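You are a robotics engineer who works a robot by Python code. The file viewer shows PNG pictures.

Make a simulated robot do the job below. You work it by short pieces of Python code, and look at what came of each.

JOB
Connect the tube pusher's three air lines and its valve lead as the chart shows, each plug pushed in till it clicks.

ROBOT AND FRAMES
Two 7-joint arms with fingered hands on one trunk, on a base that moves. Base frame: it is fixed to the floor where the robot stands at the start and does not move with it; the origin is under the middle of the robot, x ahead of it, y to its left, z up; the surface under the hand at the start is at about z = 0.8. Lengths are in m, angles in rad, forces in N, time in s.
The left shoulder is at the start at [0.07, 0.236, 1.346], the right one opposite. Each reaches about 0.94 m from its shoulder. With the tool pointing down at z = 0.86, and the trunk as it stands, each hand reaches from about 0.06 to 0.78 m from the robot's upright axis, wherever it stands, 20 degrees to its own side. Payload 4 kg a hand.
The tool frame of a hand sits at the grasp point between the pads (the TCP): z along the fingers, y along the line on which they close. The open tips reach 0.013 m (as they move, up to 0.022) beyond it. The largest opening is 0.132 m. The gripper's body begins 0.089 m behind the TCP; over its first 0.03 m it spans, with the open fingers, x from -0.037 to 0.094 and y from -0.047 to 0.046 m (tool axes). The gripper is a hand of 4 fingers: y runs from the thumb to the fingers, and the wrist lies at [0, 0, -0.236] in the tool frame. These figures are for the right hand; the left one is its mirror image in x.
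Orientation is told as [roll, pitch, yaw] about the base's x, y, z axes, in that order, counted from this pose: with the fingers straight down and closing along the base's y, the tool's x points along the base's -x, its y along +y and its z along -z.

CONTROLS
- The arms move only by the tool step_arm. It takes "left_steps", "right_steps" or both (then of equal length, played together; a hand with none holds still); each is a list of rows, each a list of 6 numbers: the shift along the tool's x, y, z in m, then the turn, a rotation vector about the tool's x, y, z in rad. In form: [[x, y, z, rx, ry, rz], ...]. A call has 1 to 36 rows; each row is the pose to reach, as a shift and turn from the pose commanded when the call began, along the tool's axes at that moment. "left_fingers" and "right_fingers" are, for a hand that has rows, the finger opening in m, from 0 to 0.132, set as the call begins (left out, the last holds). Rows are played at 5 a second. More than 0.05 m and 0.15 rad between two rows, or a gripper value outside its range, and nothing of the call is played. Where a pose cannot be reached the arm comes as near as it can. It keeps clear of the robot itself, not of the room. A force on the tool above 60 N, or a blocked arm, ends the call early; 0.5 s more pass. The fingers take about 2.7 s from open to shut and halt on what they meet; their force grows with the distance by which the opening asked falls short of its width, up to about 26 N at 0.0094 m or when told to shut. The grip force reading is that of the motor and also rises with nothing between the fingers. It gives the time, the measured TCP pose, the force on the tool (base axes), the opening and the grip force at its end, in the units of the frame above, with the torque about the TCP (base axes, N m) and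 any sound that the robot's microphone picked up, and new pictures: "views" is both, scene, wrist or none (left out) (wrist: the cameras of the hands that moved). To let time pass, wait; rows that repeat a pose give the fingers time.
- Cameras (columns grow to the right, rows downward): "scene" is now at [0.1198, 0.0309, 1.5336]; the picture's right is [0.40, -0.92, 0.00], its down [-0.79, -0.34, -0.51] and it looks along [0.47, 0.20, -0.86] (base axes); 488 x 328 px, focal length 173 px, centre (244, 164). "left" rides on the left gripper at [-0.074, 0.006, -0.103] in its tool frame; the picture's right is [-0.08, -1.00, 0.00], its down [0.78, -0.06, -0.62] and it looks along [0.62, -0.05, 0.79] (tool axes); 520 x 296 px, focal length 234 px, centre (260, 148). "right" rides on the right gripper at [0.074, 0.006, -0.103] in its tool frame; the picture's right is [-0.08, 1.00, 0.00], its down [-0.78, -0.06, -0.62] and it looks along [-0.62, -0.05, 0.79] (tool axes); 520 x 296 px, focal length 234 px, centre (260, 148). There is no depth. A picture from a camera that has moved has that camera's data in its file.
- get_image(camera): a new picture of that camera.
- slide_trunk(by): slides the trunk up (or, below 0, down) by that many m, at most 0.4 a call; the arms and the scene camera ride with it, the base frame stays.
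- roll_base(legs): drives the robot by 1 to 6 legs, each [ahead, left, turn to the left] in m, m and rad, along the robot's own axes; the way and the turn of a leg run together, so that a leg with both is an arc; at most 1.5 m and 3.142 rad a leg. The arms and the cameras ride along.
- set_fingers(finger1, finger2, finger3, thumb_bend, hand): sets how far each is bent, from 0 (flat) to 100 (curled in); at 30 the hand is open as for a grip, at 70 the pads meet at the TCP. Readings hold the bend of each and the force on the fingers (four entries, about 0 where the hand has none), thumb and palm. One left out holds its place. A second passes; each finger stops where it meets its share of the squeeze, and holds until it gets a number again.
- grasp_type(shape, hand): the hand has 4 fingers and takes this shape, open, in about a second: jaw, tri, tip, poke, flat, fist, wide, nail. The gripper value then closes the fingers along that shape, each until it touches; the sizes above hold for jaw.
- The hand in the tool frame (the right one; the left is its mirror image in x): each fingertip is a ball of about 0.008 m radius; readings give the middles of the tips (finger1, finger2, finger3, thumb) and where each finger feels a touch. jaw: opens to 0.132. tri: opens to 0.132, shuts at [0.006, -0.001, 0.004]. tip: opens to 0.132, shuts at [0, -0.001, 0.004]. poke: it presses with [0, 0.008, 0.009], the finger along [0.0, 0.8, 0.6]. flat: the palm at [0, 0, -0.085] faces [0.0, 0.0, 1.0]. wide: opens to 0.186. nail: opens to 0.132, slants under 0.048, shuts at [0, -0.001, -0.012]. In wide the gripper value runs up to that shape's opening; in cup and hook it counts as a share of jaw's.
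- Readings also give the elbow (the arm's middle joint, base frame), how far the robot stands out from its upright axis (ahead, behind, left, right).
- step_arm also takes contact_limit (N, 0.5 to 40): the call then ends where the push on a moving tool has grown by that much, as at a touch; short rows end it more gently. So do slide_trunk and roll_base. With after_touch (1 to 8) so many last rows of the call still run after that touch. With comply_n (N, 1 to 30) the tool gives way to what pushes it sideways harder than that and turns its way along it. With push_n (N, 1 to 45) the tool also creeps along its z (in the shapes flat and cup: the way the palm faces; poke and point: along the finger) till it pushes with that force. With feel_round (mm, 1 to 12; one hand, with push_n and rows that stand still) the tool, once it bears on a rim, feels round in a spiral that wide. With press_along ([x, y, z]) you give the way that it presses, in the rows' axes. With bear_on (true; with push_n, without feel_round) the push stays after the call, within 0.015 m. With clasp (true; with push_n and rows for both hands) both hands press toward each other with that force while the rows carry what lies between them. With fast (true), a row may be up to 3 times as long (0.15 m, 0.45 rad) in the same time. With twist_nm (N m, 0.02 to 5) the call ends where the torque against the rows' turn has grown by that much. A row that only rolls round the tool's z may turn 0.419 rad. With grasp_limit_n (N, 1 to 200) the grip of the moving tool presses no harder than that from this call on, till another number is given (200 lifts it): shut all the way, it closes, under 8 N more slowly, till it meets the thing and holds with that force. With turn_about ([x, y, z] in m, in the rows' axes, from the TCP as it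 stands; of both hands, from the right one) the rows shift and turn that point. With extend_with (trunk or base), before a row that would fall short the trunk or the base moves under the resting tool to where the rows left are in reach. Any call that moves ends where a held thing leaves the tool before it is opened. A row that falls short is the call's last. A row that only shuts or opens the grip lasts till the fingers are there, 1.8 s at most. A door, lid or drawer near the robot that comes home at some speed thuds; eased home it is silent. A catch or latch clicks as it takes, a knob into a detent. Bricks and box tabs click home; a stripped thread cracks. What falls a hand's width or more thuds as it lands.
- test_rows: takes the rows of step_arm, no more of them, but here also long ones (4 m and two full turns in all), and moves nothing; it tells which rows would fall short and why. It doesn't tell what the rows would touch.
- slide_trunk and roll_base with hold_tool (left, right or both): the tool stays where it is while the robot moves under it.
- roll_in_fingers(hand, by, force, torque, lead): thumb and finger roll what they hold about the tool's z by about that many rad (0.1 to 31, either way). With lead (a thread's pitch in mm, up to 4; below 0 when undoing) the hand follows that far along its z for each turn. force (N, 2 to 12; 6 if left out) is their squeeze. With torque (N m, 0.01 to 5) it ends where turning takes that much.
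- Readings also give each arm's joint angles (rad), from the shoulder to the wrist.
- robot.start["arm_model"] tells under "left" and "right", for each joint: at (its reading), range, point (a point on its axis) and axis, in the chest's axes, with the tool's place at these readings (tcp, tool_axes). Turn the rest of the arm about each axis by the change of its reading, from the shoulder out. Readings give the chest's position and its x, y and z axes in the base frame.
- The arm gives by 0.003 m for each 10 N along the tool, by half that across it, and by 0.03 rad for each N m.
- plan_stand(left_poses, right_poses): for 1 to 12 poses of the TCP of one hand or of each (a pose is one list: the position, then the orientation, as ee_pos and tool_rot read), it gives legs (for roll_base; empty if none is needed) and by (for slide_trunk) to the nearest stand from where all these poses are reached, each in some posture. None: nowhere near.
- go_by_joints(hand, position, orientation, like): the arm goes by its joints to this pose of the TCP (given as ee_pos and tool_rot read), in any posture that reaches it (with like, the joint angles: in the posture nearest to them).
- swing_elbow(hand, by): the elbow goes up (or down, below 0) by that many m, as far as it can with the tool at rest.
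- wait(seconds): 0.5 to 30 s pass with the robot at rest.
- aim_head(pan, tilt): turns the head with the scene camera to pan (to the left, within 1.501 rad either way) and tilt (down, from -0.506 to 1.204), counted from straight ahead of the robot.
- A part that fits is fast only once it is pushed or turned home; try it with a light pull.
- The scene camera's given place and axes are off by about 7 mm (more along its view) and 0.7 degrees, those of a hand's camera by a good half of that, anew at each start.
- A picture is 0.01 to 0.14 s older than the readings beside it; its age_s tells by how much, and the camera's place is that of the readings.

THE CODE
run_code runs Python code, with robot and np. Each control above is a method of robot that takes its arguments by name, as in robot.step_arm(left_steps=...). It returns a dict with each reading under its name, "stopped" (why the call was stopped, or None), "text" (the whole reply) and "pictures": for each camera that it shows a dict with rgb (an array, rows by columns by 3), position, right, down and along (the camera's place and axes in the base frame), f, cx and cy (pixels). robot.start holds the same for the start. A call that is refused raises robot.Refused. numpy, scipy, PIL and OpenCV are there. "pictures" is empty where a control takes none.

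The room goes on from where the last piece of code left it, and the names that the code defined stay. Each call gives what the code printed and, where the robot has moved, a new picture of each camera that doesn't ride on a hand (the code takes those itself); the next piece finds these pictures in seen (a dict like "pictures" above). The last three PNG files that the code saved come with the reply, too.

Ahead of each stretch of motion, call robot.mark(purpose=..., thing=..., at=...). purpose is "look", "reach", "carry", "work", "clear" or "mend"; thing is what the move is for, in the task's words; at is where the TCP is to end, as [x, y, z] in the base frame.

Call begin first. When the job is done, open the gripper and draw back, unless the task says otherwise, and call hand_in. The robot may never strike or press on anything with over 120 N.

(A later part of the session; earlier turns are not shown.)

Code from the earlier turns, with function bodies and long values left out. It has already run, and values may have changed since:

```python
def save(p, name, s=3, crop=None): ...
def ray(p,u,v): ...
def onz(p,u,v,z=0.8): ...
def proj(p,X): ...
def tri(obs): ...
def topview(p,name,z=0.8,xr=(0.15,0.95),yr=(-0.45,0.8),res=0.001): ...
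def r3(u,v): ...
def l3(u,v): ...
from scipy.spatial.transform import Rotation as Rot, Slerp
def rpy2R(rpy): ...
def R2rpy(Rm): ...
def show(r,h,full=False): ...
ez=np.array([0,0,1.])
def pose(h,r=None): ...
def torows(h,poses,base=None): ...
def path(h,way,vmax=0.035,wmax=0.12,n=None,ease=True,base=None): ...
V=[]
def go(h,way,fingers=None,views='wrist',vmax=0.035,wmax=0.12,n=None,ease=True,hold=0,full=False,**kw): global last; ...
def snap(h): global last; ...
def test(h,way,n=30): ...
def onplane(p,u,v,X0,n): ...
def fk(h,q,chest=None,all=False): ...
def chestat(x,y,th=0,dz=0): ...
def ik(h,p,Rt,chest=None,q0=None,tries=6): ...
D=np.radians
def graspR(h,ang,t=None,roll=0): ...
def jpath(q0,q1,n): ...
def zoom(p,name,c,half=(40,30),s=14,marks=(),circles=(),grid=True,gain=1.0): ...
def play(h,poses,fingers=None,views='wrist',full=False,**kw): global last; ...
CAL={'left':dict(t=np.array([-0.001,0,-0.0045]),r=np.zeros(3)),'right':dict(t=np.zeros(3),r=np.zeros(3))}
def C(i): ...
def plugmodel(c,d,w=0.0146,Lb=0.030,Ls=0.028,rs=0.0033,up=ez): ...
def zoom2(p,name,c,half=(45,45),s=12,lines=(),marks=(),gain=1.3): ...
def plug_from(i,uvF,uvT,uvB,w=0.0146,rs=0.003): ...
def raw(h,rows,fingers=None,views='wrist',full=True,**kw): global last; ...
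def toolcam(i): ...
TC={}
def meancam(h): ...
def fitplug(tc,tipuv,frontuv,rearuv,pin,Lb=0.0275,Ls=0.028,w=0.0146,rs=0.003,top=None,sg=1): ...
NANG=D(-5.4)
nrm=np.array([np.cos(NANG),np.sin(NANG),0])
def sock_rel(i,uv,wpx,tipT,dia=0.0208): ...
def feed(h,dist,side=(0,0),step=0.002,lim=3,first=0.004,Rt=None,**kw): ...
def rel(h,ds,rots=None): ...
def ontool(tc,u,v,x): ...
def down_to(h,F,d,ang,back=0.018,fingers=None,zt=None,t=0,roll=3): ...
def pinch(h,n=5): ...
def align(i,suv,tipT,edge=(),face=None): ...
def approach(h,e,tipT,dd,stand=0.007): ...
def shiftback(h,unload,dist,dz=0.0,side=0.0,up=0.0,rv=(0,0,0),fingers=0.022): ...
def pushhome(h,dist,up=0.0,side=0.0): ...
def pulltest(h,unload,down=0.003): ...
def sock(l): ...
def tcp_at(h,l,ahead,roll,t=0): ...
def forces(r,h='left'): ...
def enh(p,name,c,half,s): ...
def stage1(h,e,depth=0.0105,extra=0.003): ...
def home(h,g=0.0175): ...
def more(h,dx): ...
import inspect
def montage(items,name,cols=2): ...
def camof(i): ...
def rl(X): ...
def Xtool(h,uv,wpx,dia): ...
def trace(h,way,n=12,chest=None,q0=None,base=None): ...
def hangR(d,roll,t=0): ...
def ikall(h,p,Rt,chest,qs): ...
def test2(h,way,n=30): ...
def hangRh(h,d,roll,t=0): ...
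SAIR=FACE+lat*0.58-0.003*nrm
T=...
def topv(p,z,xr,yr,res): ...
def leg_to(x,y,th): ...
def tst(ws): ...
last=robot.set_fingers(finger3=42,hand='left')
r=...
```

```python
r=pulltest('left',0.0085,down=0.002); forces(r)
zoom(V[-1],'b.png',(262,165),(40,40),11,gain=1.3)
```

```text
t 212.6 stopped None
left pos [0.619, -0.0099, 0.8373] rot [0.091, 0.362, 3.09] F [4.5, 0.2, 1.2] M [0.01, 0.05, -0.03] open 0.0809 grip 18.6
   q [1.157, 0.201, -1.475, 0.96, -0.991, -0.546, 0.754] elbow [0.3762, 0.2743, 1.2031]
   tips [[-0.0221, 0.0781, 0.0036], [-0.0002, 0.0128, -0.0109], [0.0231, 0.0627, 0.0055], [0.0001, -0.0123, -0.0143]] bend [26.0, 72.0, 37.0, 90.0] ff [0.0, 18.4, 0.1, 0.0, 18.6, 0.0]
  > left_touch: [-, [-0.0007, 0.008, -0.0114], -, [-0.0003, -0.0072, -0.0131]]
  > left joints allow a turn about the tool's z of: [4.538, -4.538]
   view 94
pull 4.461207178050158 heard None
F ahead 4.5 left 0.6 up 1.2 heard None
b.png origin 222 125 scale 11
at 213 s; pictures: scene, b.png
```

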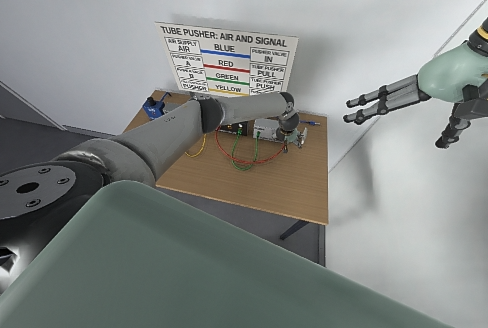

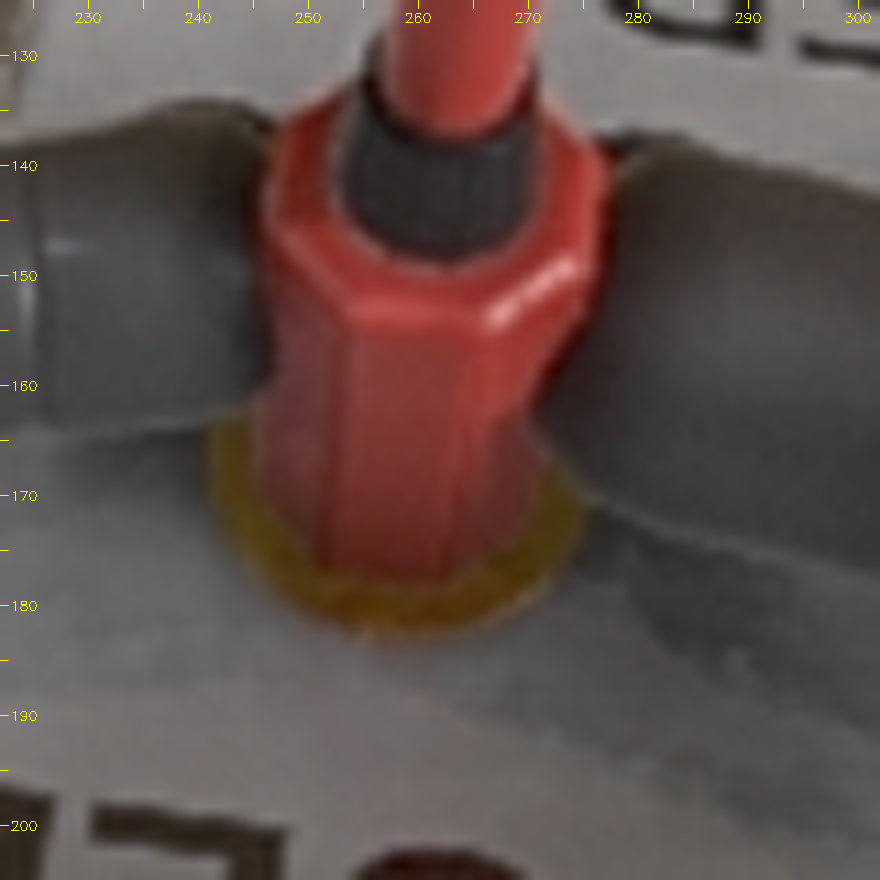

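```python
def hangL(t,az=D(90)):
    # left hand on a plug that hangs straight down; az: where the plug will point once levelled
    dh=np.array([np.cos(az),np.sin(az),0]); d=-ez; z=-dh
    z2=z*np.cos(t)+d*np.sin(t); x2=d*np.cos(t)-z*np.sin(t); return np.stack([x2,np.cross(z2,x2),z2],1)
Rpick=graspR('right',D(85),0,D(3))
def Rtop(a): return Rot.from_rotvec(np.array([np.cos(D(85)),np.sin(D(85)),0])*D(-a)).as_matrix()@graspR('right',D(85),0,0)
print(Rtop(50)[:,2],Rpick[:,1])
for bx,by,th in [(0.10,0.12,15),(0.12,0.15,12),(0.13,0.16,15)]:
    ch=chestat(bx,by,D(th),0); print('--',bx,by,th)
    q=[1.3,0.3,-1.8,1.0,-1,0,-1]
    for nm,g_,R_ in [('pick',(0.786,-0.165,0.798),Rpick),('mid',(0.76,-0.22,1.15),Rtop(15)),('top',(0.75,-0.20,1.63),Rtop(45)),('show',(0.55,0.10,1.63),Rtop(40)),('mid2',(0.48,0.12,1.2),Rtop(10)),('down',(0.39,0.2,0.80),Rpick)]:
        o=ik('right',np.array(g_),R_,ch,q0=q); q=o[1]; print(' R',nm,o[1].round(2),'cost %.3f margin %.2f'%(o[0],o[3]),o[4].round(2))
    q=[0.8,0.9,-1.5,1.8,-0.7,1.0,2.0]
    for nm,g_,R_ in [('wait',(0.55,0.30,1.04),hangL(D(22))),('take',(0.55,0.17,0.99),hangL(D(22))),('AIR',SAIR-0.02*nrm-ez*0.008,graspR('left',NANG,D(20),D(-5))),('AIR47',SAIR-0.02*nrm-ez*0.008,graspR('left',NANG,D(20),D(-47))),('pick',(0.39,0.22,0.8),graspR('left',D(-95),0,D(-3))),('IN',*T['IN'])]:
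        o=ik('left',np.array(g_),R_,ch,q0=q); q=o[1]; print(' L',nm,o[1].round(2),'cost %.3f margin %.2f'%(o[0],o[3]),o[4].round(2))
```

```text
[ 0.7631 -0.0668 -0.6428] [-0.9948  0.087   0.0523]
-- 0.1 0.12 15
 R pick [ 1.25  0.62 -1.88  0.65 -1.1   0.24 -1.1 ] cost 0.016 margin 0.37 [ 0.55 -0.19  1.24]
 R mid [ 2.29  1.17 -2.2   1.66 -1.41  0.08 -0.79] cost 0.058 margin 0.05 [ 0.44 -0.36  1.44]
 R top [ 2.97  0.48 -2.57  0.98 -1.47  0.59 -1.1 ] cost 2.031 margin 0.00 [ 0.35 -0.21  1.65]
 R show [ 2.97  0.32 -1.97  1.56 -1.47  0.61 -0.18] cost 57.415 margin 0.00 [ 0.32 -0.15  1.68]
 R mid2 [ 2.48  0.43 -1.88  2.38 -1.15  0.5   0.71] cost 0.050 margin 0.13 [ 0.46 -0.15  1.6 ]
 R down [ 1.26  0.12 -2.05  1.84 -1.12 -0.38  0.47] cost 0.025 margin 0.35 [ 0.55 -0.02  1.23]
 L wait [ 1.08  0.86 -1.33  1.62 -0.87  0.75  2.16] cost 0.009 margin 0.59 [0.26 0.66 1.24]
 L take [ 0.88  0.61 -1.23  1.62 -0.85  0.46  2.17] cost 0.009 margin 0.62 [0.29 0.59 1.16]
 L AIR [ 1.24  0.57 -1.77  0.51 -0.82  0.37 -0.25] cost 0.009 margin 0.48 [0.35 0.6  1.24]
 L AIR47 [ 1.1   0.54 -2.14  0.18 -0.    1.33  0.65] cost 26.463 margin 0.14 [0.33 0.59 1.19]
 L pick [ 1.29  0.15 -2.08  1.86 -1.12 -0.37 -0.23] cost 0.025 margin 0.34 [0.42 0.47 1.23]
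 L IN [ 1.36  0.16 -1.89  1.22 -1.08 -0.06  0.72] cost 0.017 margin 0.38 [0.43 0.48 1.26]
-- 0.12 0.15 12
 R pick [ 1.25  0.63 -1.86  0.7  -1.1   0.2  -1.13] cost 0.015 margin 0.37 [ 0.55 -0.19  1.24]
 R mid [ 2.29  1.18 -2.19  1.67 -1.41  0.09 -0.84] cost 0.057 margin 0.06 [ 0.43 -0.35  1.43]
 R top [ 2.97  0.49 -2.57  0.96 -1.47  0.62 -1.15] cost 2.300 margin 0.00 [ 0.35 -0.2   1.65]
 R show [ 2.97  0.41 -1.89  1.65 -1.47  0.59 -0.16] cost 64.882 margin 0.00 [ 0.33 -0.16  1.67]
 R mid2 [ 2.49  0.47 -1.83  2.46 -1.15  0.51  0.72] cost 0.060 margin 0.05 [ 0.46 -0.15  1.6 ]
 R down [ 1.25  0.12 -2.08  1.91 -1.12 -0.43  0.48] cost 0.026 margin 0.34 [ 0.56 -0.01  1.22]
 L wait [ 0.93  0.94 -1.2   1.78 -0.85  0.64  2.21] cost 0.010 margin 0.62 [0.27 0.69 1.22]
 L take [ 0.77  0.65 -1.14  1.75 -0.83  0.35  2.2 ] cost 0.009 margin 0.63 [0.31 0.62 1.15]
 L AIR [ 1.11  0.83 -1.46  0.92 -0.89  0.07 -0.24] cost 0.004 margin 0.58 [0.32 0.67 1.24]
 L AIR47 [ 1.05  0.59 -2.09  0.18 -0.    1.38  0.63] cost 8.812 margin 0.14 [0.36 0.61 1.18]
 L pick [ 1.27  0.11 -2.1   1.9  -1.13 -0.41 -0.1 ] cost 0.027 margin 0.33 [0.46 0.47 1.23]
 L IN [ 1.37  0.21 -1.9   1.36 -1.08 -0.11  0.85] cost 0.016 margin 0.39 [0.46 0.5  1.27]
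-- 0.13 0.16 15
 R pick [ 1.22  0.8  -1.81  0.87 -1.09  0.13 -1.1 ] cost 0.013 margin 0.37 [ 0.56 -0.21  1.25]
 R mid [ 2.44  1.3  -2.3   1.73 -1.47  0.05 -0.86] cost 0.076 margin 0.00 [ 0.43 -0.35  1.42]
 R top [ 2.97  0.54 -2.57  0.92 -1.47  0.56 -1.18] cost 14.999 margin 0.00 [ 0.38 -0.19  1.64]
 R show [ 2.97  0.49 -1.87  1.74 -1.47  0.56 -0.11] cost 95.003 margin 0.00 [ 0.36 -0.17  1.66]
 R mid2 [ 2.22  0.55 -1.51  2.51 -1.47  0.53  0.76] cost 0.307 margin 0.00 [ 0.54 -0.14  1.54]
 R down [ 1.24  0.18 -2.09  1.98 -1.12 -0.48  0.54] cost 0.026 margin 0.34 [ 0.58 -0.    1.22]
 L wait [ 0.96  0.87 -1.23  1.78 -0.85  0.62  2.22] cost 0.010 margin 0.61 [0.27 0.7  1.21]
 L take [ 0.79  0.58 -1.18  1.73 -0.84  0.33  2.2 ] cost 0.009 margin 0.63 [0.31 0.62 1.14]
 L AIR [ 1.13  0.78 -1.47  0.94 -0.9   0.04 -0.23] cost 0.004 margin 0.57 [0.32 0.68 1.23]
 L AIR47 [ 1.07  0.53 -2.12  0.18 -0.    1.37  0.63] cost 7.270 margin 0.14 [0.36 0.62 1.18]
 L pick [ 1.26  0.03 -2.1   1.88 -1.15 -0.4  -0.09] cost 0.030 margin 0.32 [0.46 0.47 1.23]
 L IN [ 1.36  0.13 -1.91  1.33 -1.08 -0.11  0.85] cost 0.018 margin 0.38 [0.46 0.51 1.26]
at 213 s; pictures: none, as the robot has not moved
```

```python
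for dz in (0,0.11):
  ch=chestat(0.12,0.15,D(12),dz)
  for nm,g_ in [('top',(0.76,-0.20,1.60)),('show',(0.58,0.05,1.60)),('show2',(0.66,0.12,1.60))]:
    for a in (50,75,100):
        rs_=ikall('right',np.array(g_),Rtop(a),ch,[[2.3,1.1,-2.2,1.6,-1.4,0.08,-0.8],[1.6,1.0,-0.8,1.5,-0.5,-0.8,-1.0],[1.2,0.3,0.0,1.7,0,-1.0,-1.5]])
        s=''
        for o in rs_: s+=' | %s c%.3f %s'%(np.array2string(o[1].round(1),separator=' ').replace('  ',' '),o[0],o[4].round(2))
        print(dz,nm,a,s)
```

```text
0 top 50  | [ 3.  0.7 -2.3 1.3 -1.5 0.3 -1. ] c2.384 [ 0.35 -0.27  1.61] | [ 3.  0.7 -2.3 1.3 -1.5 0.3 -1. ] c2.384 [ 0.35 -0.27  1.61] | [ 1.6 0.3 0.3 1.5 -0.4 -2. -3. ] c49.961 [ 0.58 -0.11  1.38]
0 top 75  | [ 2.8 1.2 -1.8 1.8 -1.5 -0.3 -0.8] c0.083 [ 0.36 -0.36  1.5 ] | [ 2.8 1.2 -1.8 1.8 -1.5 -0.3 -0.8] c0.083 [ 0.36 -0.36  1.5 ] | [ 1.5 0.1 0.6 1.9 -0.7 -2. -3. ] c1.905 [ 0.59 -0.04  1.34]
0 top 100  | [ 1.8 1.5 -0.9 2.2 -1. -0.8 -1.1] c0.013 [ 0.36 -0.39  1.38] | [ 1.8 1.5 -0.9 2.2 -1. -0.8 -1.1] c0.013 [ 0.36 -0.39  1.38] | [ 1.8 1.5 -0.9 2.2 -1. -0.8 -1.1] c0.013 [ 0.36 -0.39  1.38]
0 show 50  | [ 3.  0.6 -1.9 1.9 -1.5 0.4 -0.2] c45.800 [ 0.33 -0.21  1.65] | [ 3.  0.6 -1.9 1.9 -1.5 0.4 -0.2] c45.800 [ 0.33 -0.21  1.65] | [ 1.2 0.2 -0.2 2.2 0. -2. -2.8] c262.284 [ 0.57 -0.04  1.25]
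0 show 75  | [ 3.  0.7 -1.8 2.2 -1.5 -0.1 -0. ] c42.306 [ 0.33 -0.25  1.63] | [ 3.  0.7 -1.8 2.2 -1.5 -0.1 -0. ] c42.306 [ 0.33 -0.25  1.63] | [ 1.2 0.3 -0.3 2.4 0. -2. -2.7] c92.565 [ 0.58 -0.09  1.26]
0 show 100  | [ 3.  0.8 -1.8 2.4 -1.5 -0.5 0. ] c44.376 [ 0.34 -0.29  1.6 ] | [ 3.  0.8 -1.8 2.4 -1.5 -0.5 0. ] c44.376 [ 0.34 -0.29  1.6 ] | [ 1.4 0.5 -0.6 2.5 -0. -2. -2.5] c13.105 [ 0.57 -0.16  1.32]
0 show2 50  | [ 3.  0.2 -2.1 1.5 -1.5 0.5 -0.3] c1.826 [ 0.32 -0.1   1.68] | [ 3.  0.2 -2.1 1.5 -1.5 0.5 -0.3] c1.826 [ 0.32 -0.1   1.68] | [ 1.5 0. -0.3 1.7 0. -2. -2.7] c143.264 [0.58 0.01 1.34]
0 show2 75  | [ 3.  0.3 -1.9 1.9 -1.5 -0.  0.1] c1.792 [ 0.32 -0.14  1.68] | [ 3.  0.3 -1.9 1.9 -1.5 -0.  0.1] c1.792 [ 0.32 -0.14  1.68] | [ 1.4 0.2 -0.5 2.1 -0. -2. -2.6] c37.120 [ 0.59 -0.06  1.32]
0 show2 100  | [ 3.  0.3 -2.1 2.2 -1.5 -0.5 0.4] c7.200 [ 0.33 -0.12  1.68] | [ 3.  0.3 -2.1 2.2 -1.5 -0.5 0.4] c7.200 [ 0.33 -0.12  1.68] | [ 1.6 0.5 -0.9 2.3 -0. -2. -2.3] c0.641 [ 0.58 -0.14  1.37]
0.11 top 50  | [ 3.  1. -2.2 1.7 -1.5 0.1 -0.8] c0.490 [ 0.35 -0.34  1.65] | [ 3.  1. -2.2 1.7 -1.5 0.1 -0.8] c0.490 [ 0.35 -0.34  1.65] | [ 1.2 0.2 0.4 1.9 -0.5 -2. -3. ] c41.688 [ 0.57 -0.08  1.36]
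0.11 top 75  | [ 2.5 1.4 -1.6 2.1 -1.5 -0.5 -0.7] c0.060 [ 0.36 -0.39  1.52] | [ 2.5 1.4 -1.6 2.1 -1.5 -0.5 -0.7] c0.060 [ 0.36 -0.39  1.52] | [ 1.4 -0.2 0.9 2.2 -1.1 -2. -3. ] c0.957 [0.56 0.05 1.42]
0.11 top 100  | [ 1.4 1.8 -0.9 2.4 -0.4 -0.9 -1.3] c0.021 [ 0.27 -0.41  1.48] | [ 1.4 1.8 -0.9 2.4 -0.4 -0.9 -1.3] c0.021 [ 0.27 -0.41  1.48] | [ 0.  1.3 0.7 2.3 -0.7 -0.9 -1.4] c0.021 [ 0.34 -0.39  1.37]
0.11 show 50  | [ 3.  0.6 -1.9 2.2 -1.5 0.4 0.1] c10.824 [ 0.33 -0.22  1.76] | [ 3.  0.6 -1.9 2.2 -1.5 0.4 0.1] c10.824 [ 0.33 -0.22  1.76] | [ 0.8 0.2 -0.2 2.5 0. -2. -2.7] c193.850 [ 0.52 -0.08  1.25]
0.11 show 75  | [ 3.  0.6 -1.9 2.5 -1.5 -0.1 0.4] c23.942 [ 0.33 -0.21  1.76] | [ 3.  0.6 -1.9 2.5 -1.5 -0.1 0.4] c23.942 [ 0.33 -0.21  1.76] | [ 1.  0.4 -0.4 2.5 0. -2. -2.6] c71.161 [ 0.55 -0.13  1.31]
0.11 show 100  | [ 3.  0.4 -2.1 2.5 -1.5 -0.6 0.5] c62.227 [ 0.34 -0.17  1.77] | [ 1.5 0.7 -1.  2.5 0. -2. -2.1] c37.355 [ 0.56 -0.21  1.44] | [ 1.5 0.7 -1.  2.5 0. -2. -2.1] c37.355 [ 0.56 -0.21  1.44]
0.11 show2 50  | [ 3.  0.3 -2.1 1.9 -1.4 0.4 0.1] c0.085 [ 0.33 -0.13  1.79] | [ 3.  0.3 -2.1 1.9 -1.4 0.4 0.1] c0.085 [ 0.33 -0.13  1.79] | [ 1.1 0.1 -0.4 2.2 0. -2. -2.6] c115.524 [ 0.56 -0.04  1.31]
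0.11 show2 75  | [ 3.  0.2 -2.  2.2 -1.4 -0.1 0.5] c0.106 [ 0.32 -0.11  1.79] | [ 3.  0.2 -2.  2.2 -1.4 -0.1 0.5] c0.106 [ 0.32 -0.11  1.79] | [ 1.2 0.4 -0.6 2.4 -0. -2. -2.4] c25.523 [ 0.57 -0.11  1.35]
0.11 show2 100  | [ 3. -0.2 -2.3 2.4 -1.5 -0.5 1. ] c4.886 [0.3  0.02 1.79] | [ 1.6 0.7 -1.2 2.5 -0. -2. -1.9] c1.156 [ 0.56 -0.2   1.48] | [ 1.6 0.7 -1.2 2.5 -0. -2. -1.9] c1.156 [ 0.56 -0.2   1.48]
at 213 s; pictures: none, as the robot has not moved
```

```python
def Rtop2(a,yaw): return Rot.from_euler('z',D(yaw)).as_matrix()@Rtop(a)
for dz in (0,0.11):
  ch=chestat(0.12,0.15,D(12),dz)
  for nm,g_ in [('top',(0.78,-0.20,1.58)),('show',(0.62,0.10,1.60))]:
    for a in (45,65,85):
      s=''
      for yaw in ((-25,0,25) if nm=='top' else (20,45,70)):
        o=ik('right',np.array(g_),Rtop2(a,yaw),ch,q0=[2.3,1.1,-2.0,1.6,-1.2,0.08,-0.8])
        s+=' | y%d %s c%.3f e%.2f'%(yaw,np.array2string(o[1].round(1),separator=' ').replace('  ',' '),o[0],o[4][1])
      print(dz,nm,a,s)
```

```text
0 top 45  | y-25 [ 2.9 0.5 -2.6 1.2 -1.5 0.3 -0.6] c0.776 e-0.19 | y0 [ 3.  0.7 -2.4 1.2 -1.5 0.4 -1. ] c0.119 e-0.25 | y25 [ 2.9 0.8 -2.3 1.1 -1.5 0.6 -1.5] c0.110 e-0.27
0 top 65  | y-25 [ 3.  0.6 -2.4 1.6 -1.5 -0.1 -0.3] c0.716 e-0.24 | y0 [ 2.9 1.1 -2.  1.7 -1.5 -0.2 -0.8] c0.090 e-0.34 | y25 [ 2.6 1.2 -1.6 1.5 -1.4 0.1 -1.4] c0.058 e-0.36
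0 top 85  | y-25 [ 3.  0.8 -2.4 1.9 -1.5 -0.6 -0.1] c0.583 e-0.27 | y0 [ 2.4 1.3 -1.4 2. -1.4 -0.6 -0.9] c0.037 e-0.38 | y25 [ 1.9 1.5 -0.9 1.8 -1.1 -0. -1.3] c0.008 e-0.40
0 show 45  | y20 [ 3.  0.5 -1.9 1.6 -1.5 0.5 -0.5] c1.299 e-0.19 | y45 [ 2.9 0.7 -1.9 1.6 -1.3 0.7 -0.9] c0.075 e-0.24 | y70 [ 2.8 0.7 -1.9 1.5 -1.3 0.9 -1.3] c0.058 e-0.26
0 show 65  | y20 [ 3.  0.7 -1.7 2. -1.4 0.2 -0.3] c0.090 e-0.24 | y45 [ 2.7 0.9 -1.5 2. -1.3 0.3 -0.7] c0.043 e-0.31 | y70 [ 2.5 1.1 -1.4 1.8 -1.1 0.6 -1.1] c0.019 e-0.32
0 show 85  | y20 [ 2.9 0.7 -1.7 2.3 -1.4 -0.2 -0. ] c0.095 e-0.26 | y45 [ 2.4 1.1 -1.2 2.3 -1.2 -0.1 -0.6] c0.030 e-0.34 | y70 [ 1.9 1.3 -0.9 2.1 -0.8 0.3 -1. ] c0.006 e-0.36
0.11 top 45  | y-25 [ 2.9 0.7 -2.5 1.6 -1.5 0.1 -0.3] c0.122 e-0.25 | y0 [ 2.9 1. -2.3 1.6 -1.5 0.1 -0.8] c0.104 e-0.32 | y25 [ 2.8 1.1 -2.1 1.5 -1.5 0.3 -1.4] c0.086 e-0.35
0.11 top 65  | y-25 [ 2.9 0.8 -2.5 1.9 -1.5 -0.3 -0.1] c0.125 e-0.28 | y0 [ 2.7 1.3 -1.8 2. -1.5 -0.3 -0.7] c0.070 e-0.37 | y25 [ 2.1 1.5 -1.3 1.8 -1.3 0. -1.3] c0.027 e-0.39
0.11 top 85  | y-25 [ 2.9 0.8 -2.6 2.1 -1.5 -0.7 0.1] c0.716 e-0.28 | y0 [ 1.7 1.5 -1.  2.2 -1.1 -0.7 -0.9] c0.019 e-0.40 | y25 [ 1.4 1.8 -0.9 2.1 -0.6 -0. -1.3] c0.004 e-0.41
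0.11 show 45  | y20 [ 2.9 0.6 -1.9 2. -1.4 0.4 -0.2] c0.078 e-0.23 | y45 [ 2.7 0.9 -1.7 2. -1.3 0.5 -0.7] c0.050 e-0.29 | y70 [ 2.6 1. -1.6 1.9 -1.2 0.7 -1.2] c0.032 e-0.31
0.11 show 65  | y20 [ 2.9 0.7 -1.7 2.3 -1.4 0.  0. ] c0.090 e-0.26 | y45 [ 2.5 1.1 -1.4 2.3 -1.2 0.1 -0.6] c0.042 e-0.34 | y70 [ 2.1 1.2 -1.2 2.1 -1.  0.4 -1.1] c0.013 e-0.36
0.11 show 85  | y20 [ 2.8 0.7 -1.8 2.5 -1.5 -0.3 0.3] c2.145 e-0.24 | y45 [ 1.5 1. -0.3 2.5 -1.5 -0.3 -0.7] c0.650 e-0.30 | y70 [ 1.2 1.4 -0.4 2.3 -0.6 0.2 -1.1] c0.019 e-0.39
at 213 s; pictures: none, as the robot has not moved
```

```python
S2=(0.12,0.15,D(12)); S1=last['robot x, y, heading']
def carryover(p,R_,Sa,Sb):
    Rz=Rot.from_euler('z',Sb[2]-Sa[2]).as_matrix(); return Rz@(np.array(p)-[Sa[0],Sa[1],0])+[Sb[0],Sb[1],0],Rz@R_
Rw=hangL(D(22),D(115)); pw=np.array([0.49,0.28,1.025])
pw1,Rw1=carryover(pw,Rw,S2,S1); print(pw1)
p0,Rn=pose('left'); pa=p0-Rn[:,2]*0.03-nrm*0.022
sl=Slerp([0,1],Rot.from_matrix([Rn,Rw1]))
way=[(pa,Rn),(np.array([0.52,0.01,0.94]),sl(0.25).as_matrix()),(pw1,Rw1)]
print(test2('left',way)); trace('left',way,n=6)
```

```text
[0.318  0.0536 1.025 ]
every row is in reach
[0.555 0.002 0.902] [ 1.43  0.35 -1.78  1.38 -1.04 -0.26  1.34] err 0.0000 margin 0.42 [0.4  0.32 1.28]
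[0.511 0.012 0.946] [ 1.5   0.52 -1.76  1.58 -1.   -0.05  1.65] err 0.0000 margin 0.47 [0.4  0.37 1.31]
[0.463 0.022 0.976] [ 1.41  0.72 -1.62  1.77 -0.95  0.06  1.89] err 0.0000 margin 0.52 [0.38 0.44 1.29]
[0.415 0.033 1.001] [ 1.17  0.9  -1.38  1.95 -0.88  0.1   2.11] err 0.0000 margin 0.56 [0.34 0.5  1.25]
[0.366 0.043 1.019] [ 0.68  1.02 -0.95  2.12 -0.81  0.1   2.27] err 0.0000 margin 0.39 [0.27 0.55 1.19]
[0.318 0.054 1.025] [ 0.02  0.94 -0.4   2.26 -0.77  0.07  2.34] err 0.0000 margin 0.25 [0.17 0.57 1.13]
at 213 s; pictures: scene
```

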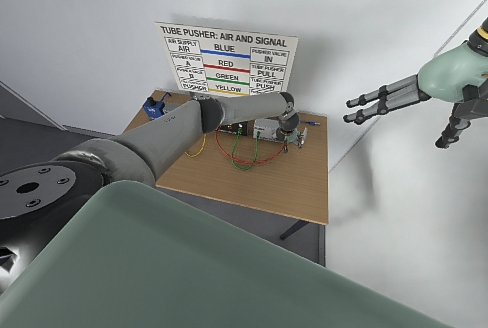

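```python
robot.mark(purpose='clear',thing='red plug in tube pusher PULL',at=[float(x) for x in pw1])
last=robot.set_fingers(finger2=63,thumb_bend=46,hand='left'); show(last,'left',True)
ff=last['left_finger forces']
if ff[1]<1 and ff[4]<1:
    r=go('left',way,vmax=0.032,wmax=0.12,full=True)
    save(V[-1],'a.png')
```

```text
t 214.6 stopped None
left pos [0.6156, -0.0074, 0.8381] rot [0.089, 0.36, 3.088] F [0.3, -0.4, -0.2] M [-0.02, 0.0, 0.0] open 0.1148 grip 0.0
   q [1.155, 0.208, -1.475, 0.976, -0.997, -0.552, 0.761] elbow [0.3759, 0.2757, 1.2008]
   tips [[-0.0221, 0.0781, 0.0036], [-0.0002, 0.0172, 0.0041], [0.0233, 0.0547, 0.0047], [0.0001, -0.0499, 0.0037]] bend [26.0, 65.0, 42.0, 46.0] ff [0.0, 0.1, 0.0, 0.0, 0.0, 0.0]
t 220.1 stopped None
left pos [0.3174, 0.0533, 1.024] rot [0.011, -1.188, -1.627] F [0.3, 0.3, -0.7] M [-0.03, -0.02, 0.02] open 0.1145 grip 0.0
   q [0.325, 1.15, -0.857, 2.274, -0.452, 0.098, 2.4] elbow [0.2128, 0.5955, 1.1917]
   tips [[-0.0221, 0.0781, 0.0036], [-0.0004, 0.0203, 0.0052], [0.0233, 0.0547, 0.0047], [-0.0002, -0.0497, 0.0027]] bend [26.0, 63.0, 42.0, 45.0] ff [0.0, 0.1, 0.0, 0.1, 0.0, 0.0]
  > left joints allow a turn about the tool's z of: [5.411, -0.524]
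   rows 21 miss [-0.0006 -0.0003 -0.001 ]
   view 95
at 220 s; pictures: scene, a.png
```

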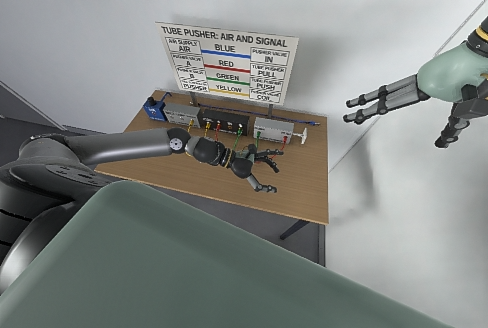

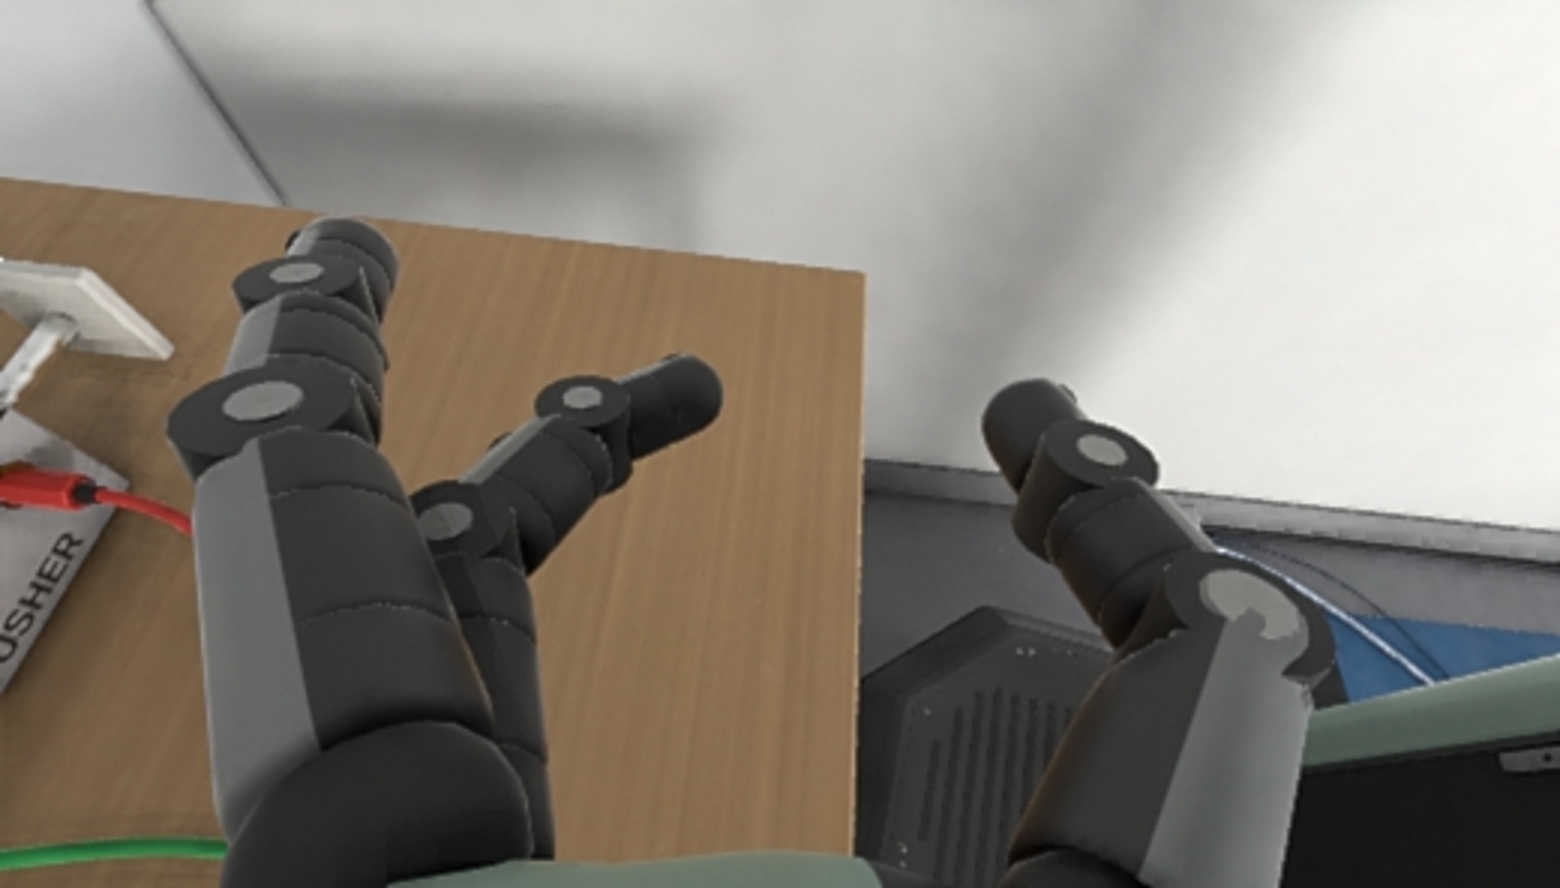

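```python
robot.mark(purpose='reach',thing='blue air line, right plug behind the tube pusher',at=[0.786,-0.165,0.80])
last=robot.roll_base(legs=[leg_to(*S2)]); show(last,'both'); print(last['robot x, y, heading'],last['chest position'],last['stands out'])
last=robot.aim_head(pan=-0.2,tilt=0.55)
p=last['pictures']['scene']; p['h']='scene'; V.append(p); print(len(V)-1); save(p,'a.png')
snap('right'); save(V[-1],'b.png')
```

```text
t 222.4 stopped None
left pos [0.4864, 0.2835, 1.0243] rot [0.009, -1.189, -1.138] F [0.7, -0.3, -1.2] M [-0.04, -0.01, -0.03] open 0.1145 grip 0.0
   q [0.325, 1.152, -0.855, 2.276, -0.45, 0.098, 2.4] elbow [0.1355, 0.7133, 1.1896]
right pos [0.5937, 0.1017, 1.2694] rot [-0.001, 0.003, 0.22] F [-0.3, -0.3, 0.4] M [0.0, 0.01, 0.04] open 0.132 grip 0.0
   q [2.609, 0.49, -2.161, 1.96, -1.222, 0.808, 1.337] elbow [0.4394, -0.1616, 1.6055]
[0.1176, 0.1523, 0.214] [0.1188, 0.155, 1.3387] [0.507, 0.288, 0.623, 0.453]
96
   view 97
at 224 s; pictures: scene, a.png, b.png
```

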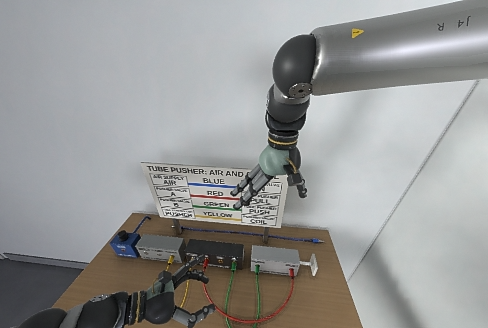

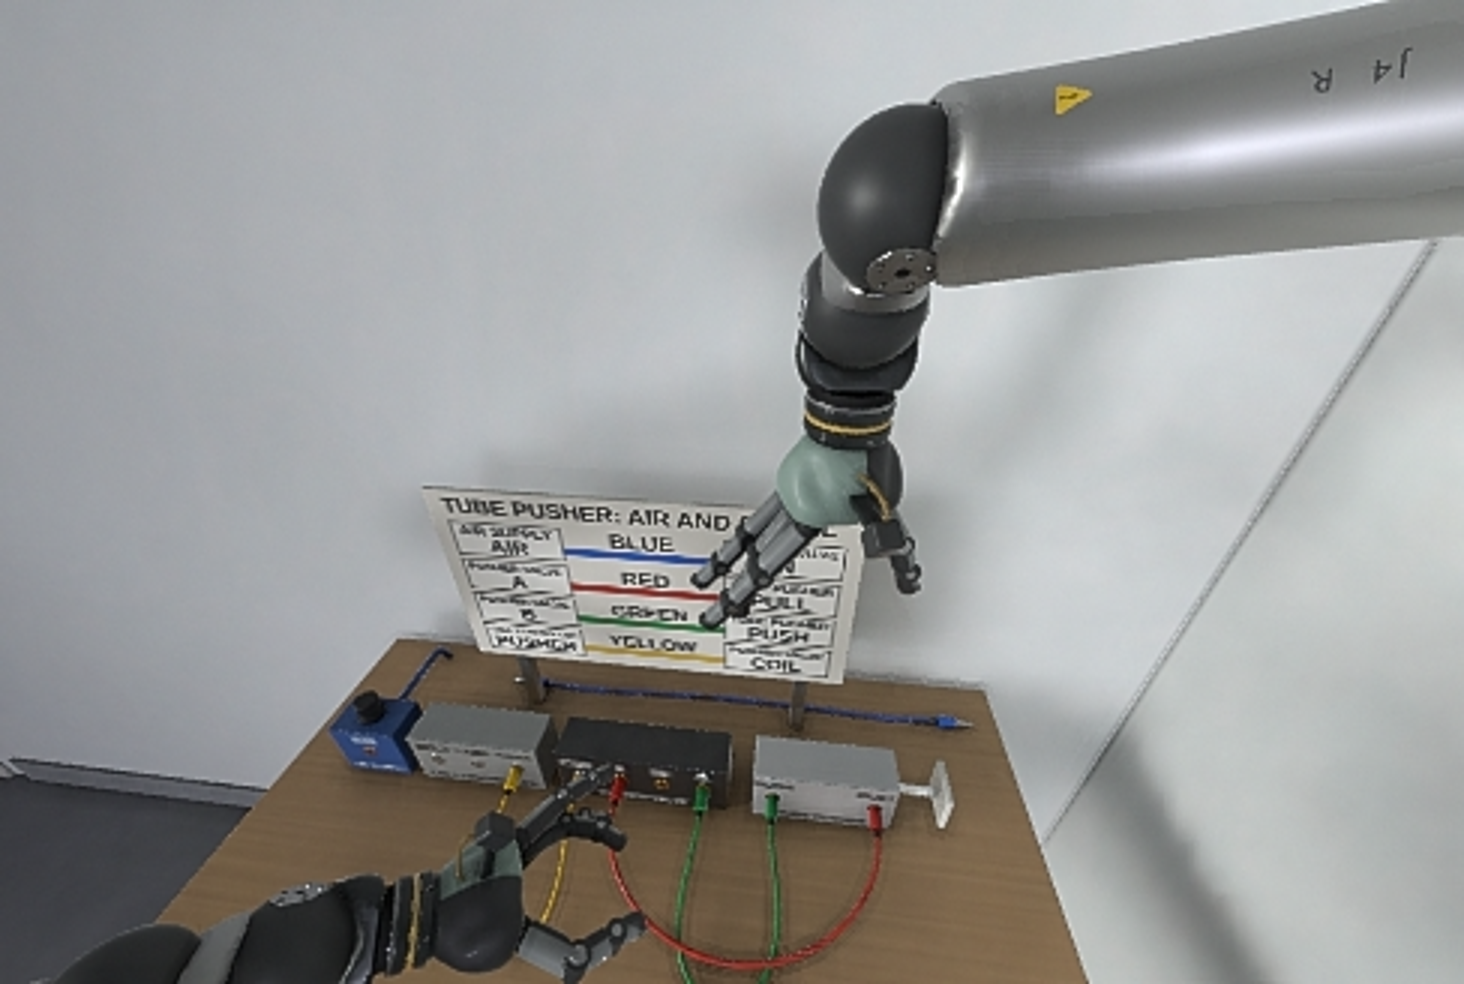

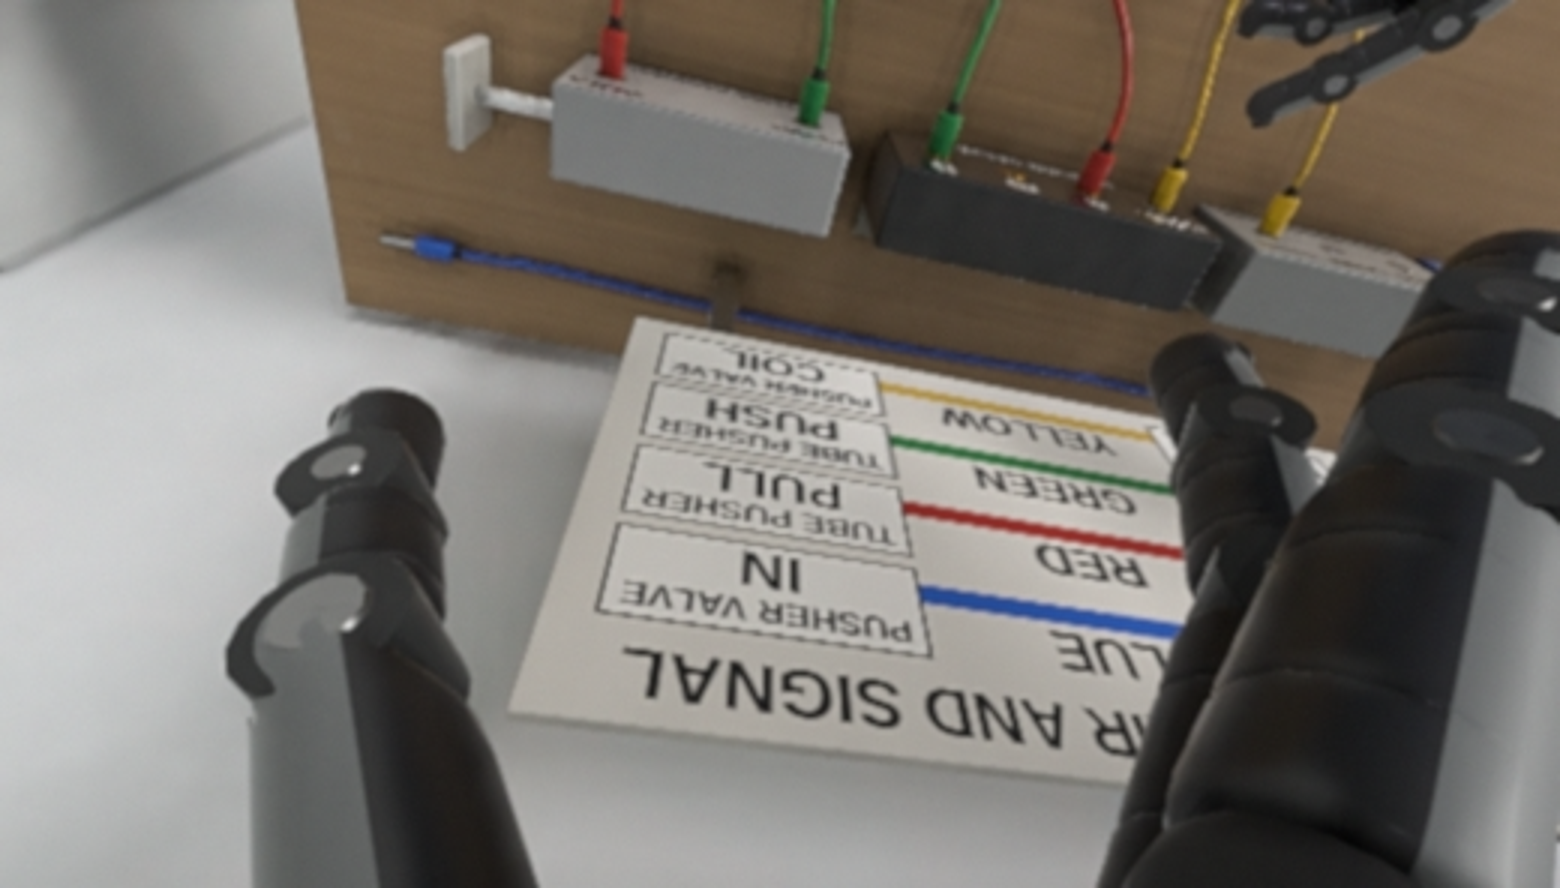

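```python
zoom(V[97],'a.png',(160,55),(55,55),9,gain=1.1)
zoom(V[96],'b.png',(305,255),(35,30),14,gain=1.1)
print(CAL, TC.keys()); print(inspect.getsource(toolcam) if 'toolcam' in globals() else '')
topview(C(97),'c.png',z=0.807,xr=(0.58,0.92),yr=(-0.3,0.15),res=0.0005)
```

```text
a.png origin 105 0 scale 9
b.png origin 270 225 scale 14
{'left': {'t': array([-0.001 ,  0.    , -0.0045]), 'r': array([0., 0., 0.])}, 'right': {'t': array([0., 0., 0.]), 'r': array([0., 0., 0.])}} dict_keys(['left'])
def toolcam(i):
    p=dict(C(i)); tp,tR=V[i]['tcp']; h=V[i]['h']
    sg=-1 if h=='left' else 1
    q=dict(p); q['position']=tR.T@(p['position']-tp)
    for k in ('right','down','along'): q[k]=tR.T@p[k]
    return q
at 224 s; pictures: a.png, b.png, c.png
```

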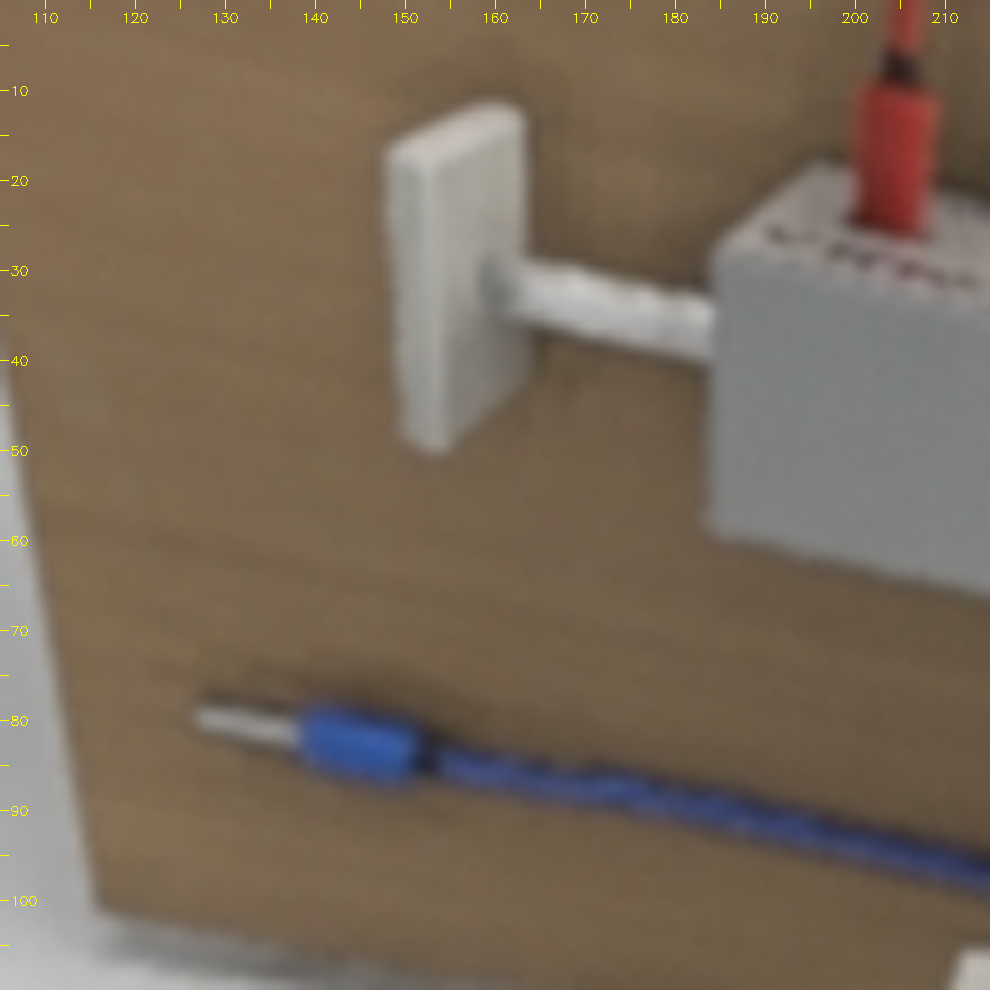

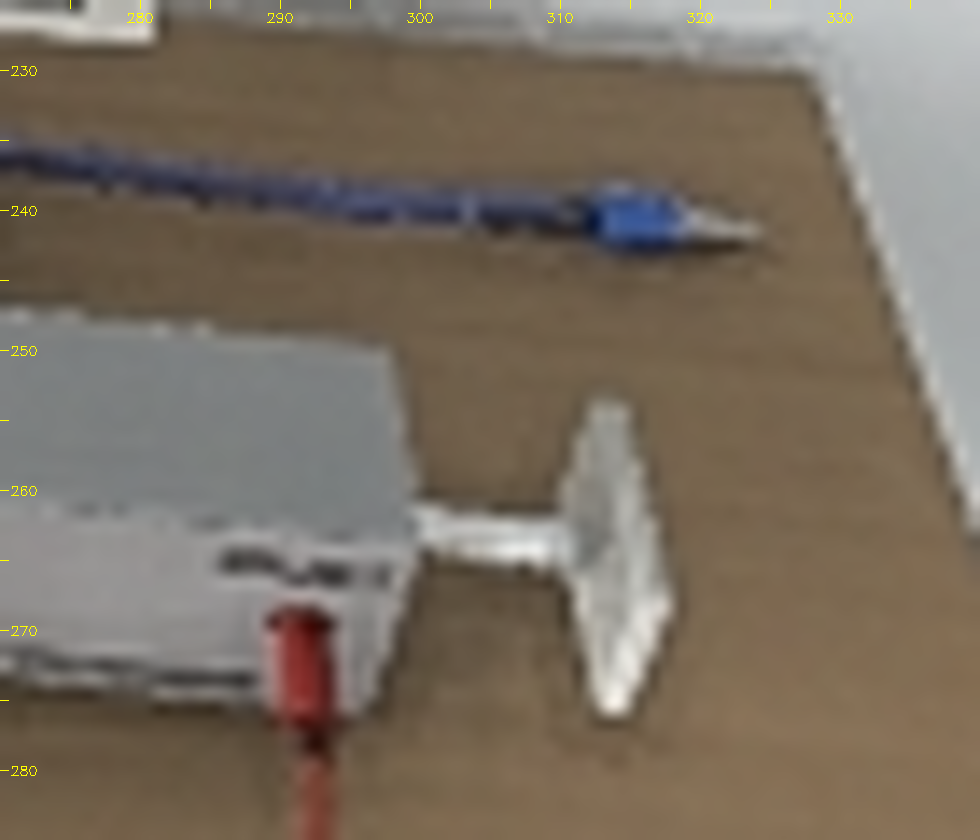

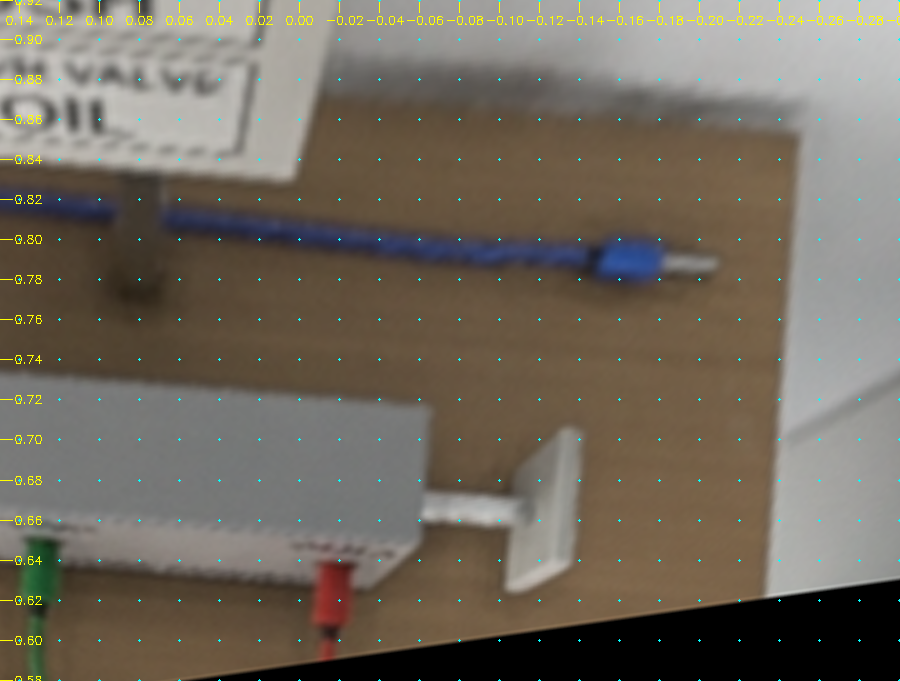

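```python
TC['right']=toolcam(97); print(TC['right']['position'],TC['right']['along'])
Rpick=graspR('right',D(87),0,D(3)); gB=np.array([0.7885,-0.168,0.798])
wayR=[(np.array([0.665,-0.095,1.15]),graspR('right',D(48),0,D(1))),(np.array([0.772,-0.175,0.94]),graspR('right',D(84),0,D(3))),(gB+[0,-0.008,0.048],Rpick)]
print(test2('right',wayR))
lift=[(gB+[-0.005,-0.01,0.06],Rpick),(np.array([0.765,-0.235,1.05]),Rtop2(8,3)),(np.array([0.76,-0.25,1.32]),Rtop2(35,15)),(np.array([0.76,-0.20,1.60]),Rtop2(62,28))]
swing=[(np.array([0.66,-0.04,1.62]),Rtop2(62,45)),(np.array([0.615,0.10,1.61]),Rtop2(62,60))]
ps=path('right',wayR+[(gB,Rpick)],n=10,ease=False)+path('right',lift+swing,n=26,ease=False,base=(gB,Rpick))
print(robot.test_rows(right_steps=torows('right',ps))['text'][:500])
trace('right',lift+swing,n=12,base=(gB,Rpick),q0=[1.25,0.63,-1.86,0.7,-1.1,0.2,-1.13])
```

```text
[ 0.073   0.0055 -0.1022] [-0.6121 -0.0492  0.7891]
every row is in reach
right hand would fall short: row 23, 24, 25, 26, 27 (row 23: joint 1, 5 at its end (1 is at the shoulder); short by 0.024 m and 0.035 rad; another posture of the arm reaches the last pose; with extend_with the robot looks for a place from which the rows are in reach)
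right fingertips at the last pose, as now bent (base frame): [[0.602, 0.04, 1.525], [0.599, 0.076, 1.542], [0.564, 0.067, 1.525], [0.639, 0.133, 1.675]]
[ 0.78  -0.187  0.892] [ 1.52  0.86 -1.98  1.08 -1.17  0.18 -1.04] err 0.0000 margin 0.29 [ 0.53 -0.25  1.31]
[ 0.77  -0.219  0.983] [ 1.78  1.06 -2.04  1.36 -1.25  0.12 -1.01] err 0.0000 margin 0.22 [ 0.49 -0.31  1.36]
[ 0.764 -0.237  1.076] [ 2.06  1.19 -2.1   1.53 -1.35  0.09 -1.03] err 0.0000 margin 0.12 [ 0.44 -0.34  1.4 ]
[ 0.762 -0.245  1.172] [ 2.29  1.31 -2.05  1.65 -1.46  0.04 -1.1 ] err 0.0001 margin 0.01 [ 0.4  -0.36  1.4 ]
[ 0.76  -0.249  1.268] [ 2.73  1.33 -2.3   1.7  -1.47  0.1  -1.17] err 0.0001 margin 0.00 [ 0.37 -0.37  1.43]
[ 0.76  -0.249  1.369] [ 2.97  1.28 -2.35  1.64 -1.47  0.18 -1.27] err 0.0012 margin 0.00 [ 0.35 -0.37  1.45]
[ 0.76  -0.236  1.487] [ 2.97  1.17 -2.2   1.46 -1.47  0.28 -1.37] err 0.0070 margin 0.00 [ 0.35 -0.36  1.49]
[ 0.76  -0.214  1.58 ] [ 2.94  1.09 -2.03  1.32 -1.47  0.32 -1.44] err 0.0001 margin 0.00 [ 0.35 -0.34  1.52]
[ 0.747 -0.174  1.608] [ 2.86  1.11 -1.84  1.35 -1.47  0.33 -1.45] err 0.0001 margin 0.00 [ 0.36 -0.34  1.51]
[ 0.684 -0.084  1.619] [ 2.87  1.1  -1.73  1.57 -1.47  0.43 -1.27] err 0.0001 margin 0.00 [ 0.35 -0.34  1.52]
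[0.642 0.007 1.619] [ 2.78  1.05 -1.59  1.71 -1.38  0.51 -1.11] err 0.0000 margin 0.09 [ 0.37 -0.33  1.52]
[0.615 0.1   1.61 ] [ 2.64  0.97 -1.47  1.8  -1.24  0.52 -0.99] err 0.0000 margin 0.23 [ 0.39 -0.3   1.53]
at 224 s; pictures: scene
```

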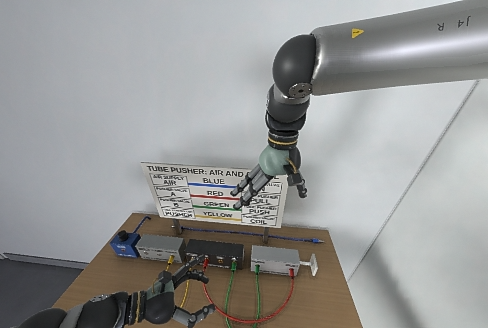

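```python
def vline(obs):
    A=[];b=[]
    for p,uv in obs:
        o,d=ray(p,*uv); n=np.array([-d[1],d[0]]); n/=np.linalg.norm(n); A.append(n); b.append(n@o[:2])
    x=np.linalg.lstsq(np.array(A),np.array(b),rcond=None)[0]; return x,np.array(A)@x-b
print('corner',vline([(C(96),(478,82)),(C(96),(349,279)),(C(95),(49,0)),(C(95),(94.5,67.5)),(C(97),(0,90)),(C(97),(102,41)),(C(84),(486,0)),(C(84),(329,173)),(C(89),(41,122)),(C(89),(0,183))]))
for i,uv in [(95,(290,162)),(95,(400,176)),(95,(519,188)),(85,(242,206)),(85,(320,173)),(84,(319,250))]: print(i,'floor edge',onz(C(i),*uv,0).round(3))
zoom(V[95],'a.png',(400,175),(120,35),6,gain=1.3)
```

```text
corner (array([ 0.8656, -0.5426]), array([ 0.0039, -0.0032,  0.0057,  0.0038,  0.0001,  0.002 ,  0.001 ,
        0.0004, -0.0069, -0.0067]))
95 floor edge [ 0.079 -0.444  0.   ]
95 floor edge [-0.524 -0.368  0.   ]
95 floor edge [-1.189 -0.304  0.   ]
85 floor edge [-0.575 -0.366  0.   ]
85 floor edge [-0.025 -0.443 -0.   ]
84 floor edge [ 0.245 -0.464  0.   ]
a.png origin 280 140 scale 6
at 224 s; pictures: a.png
```

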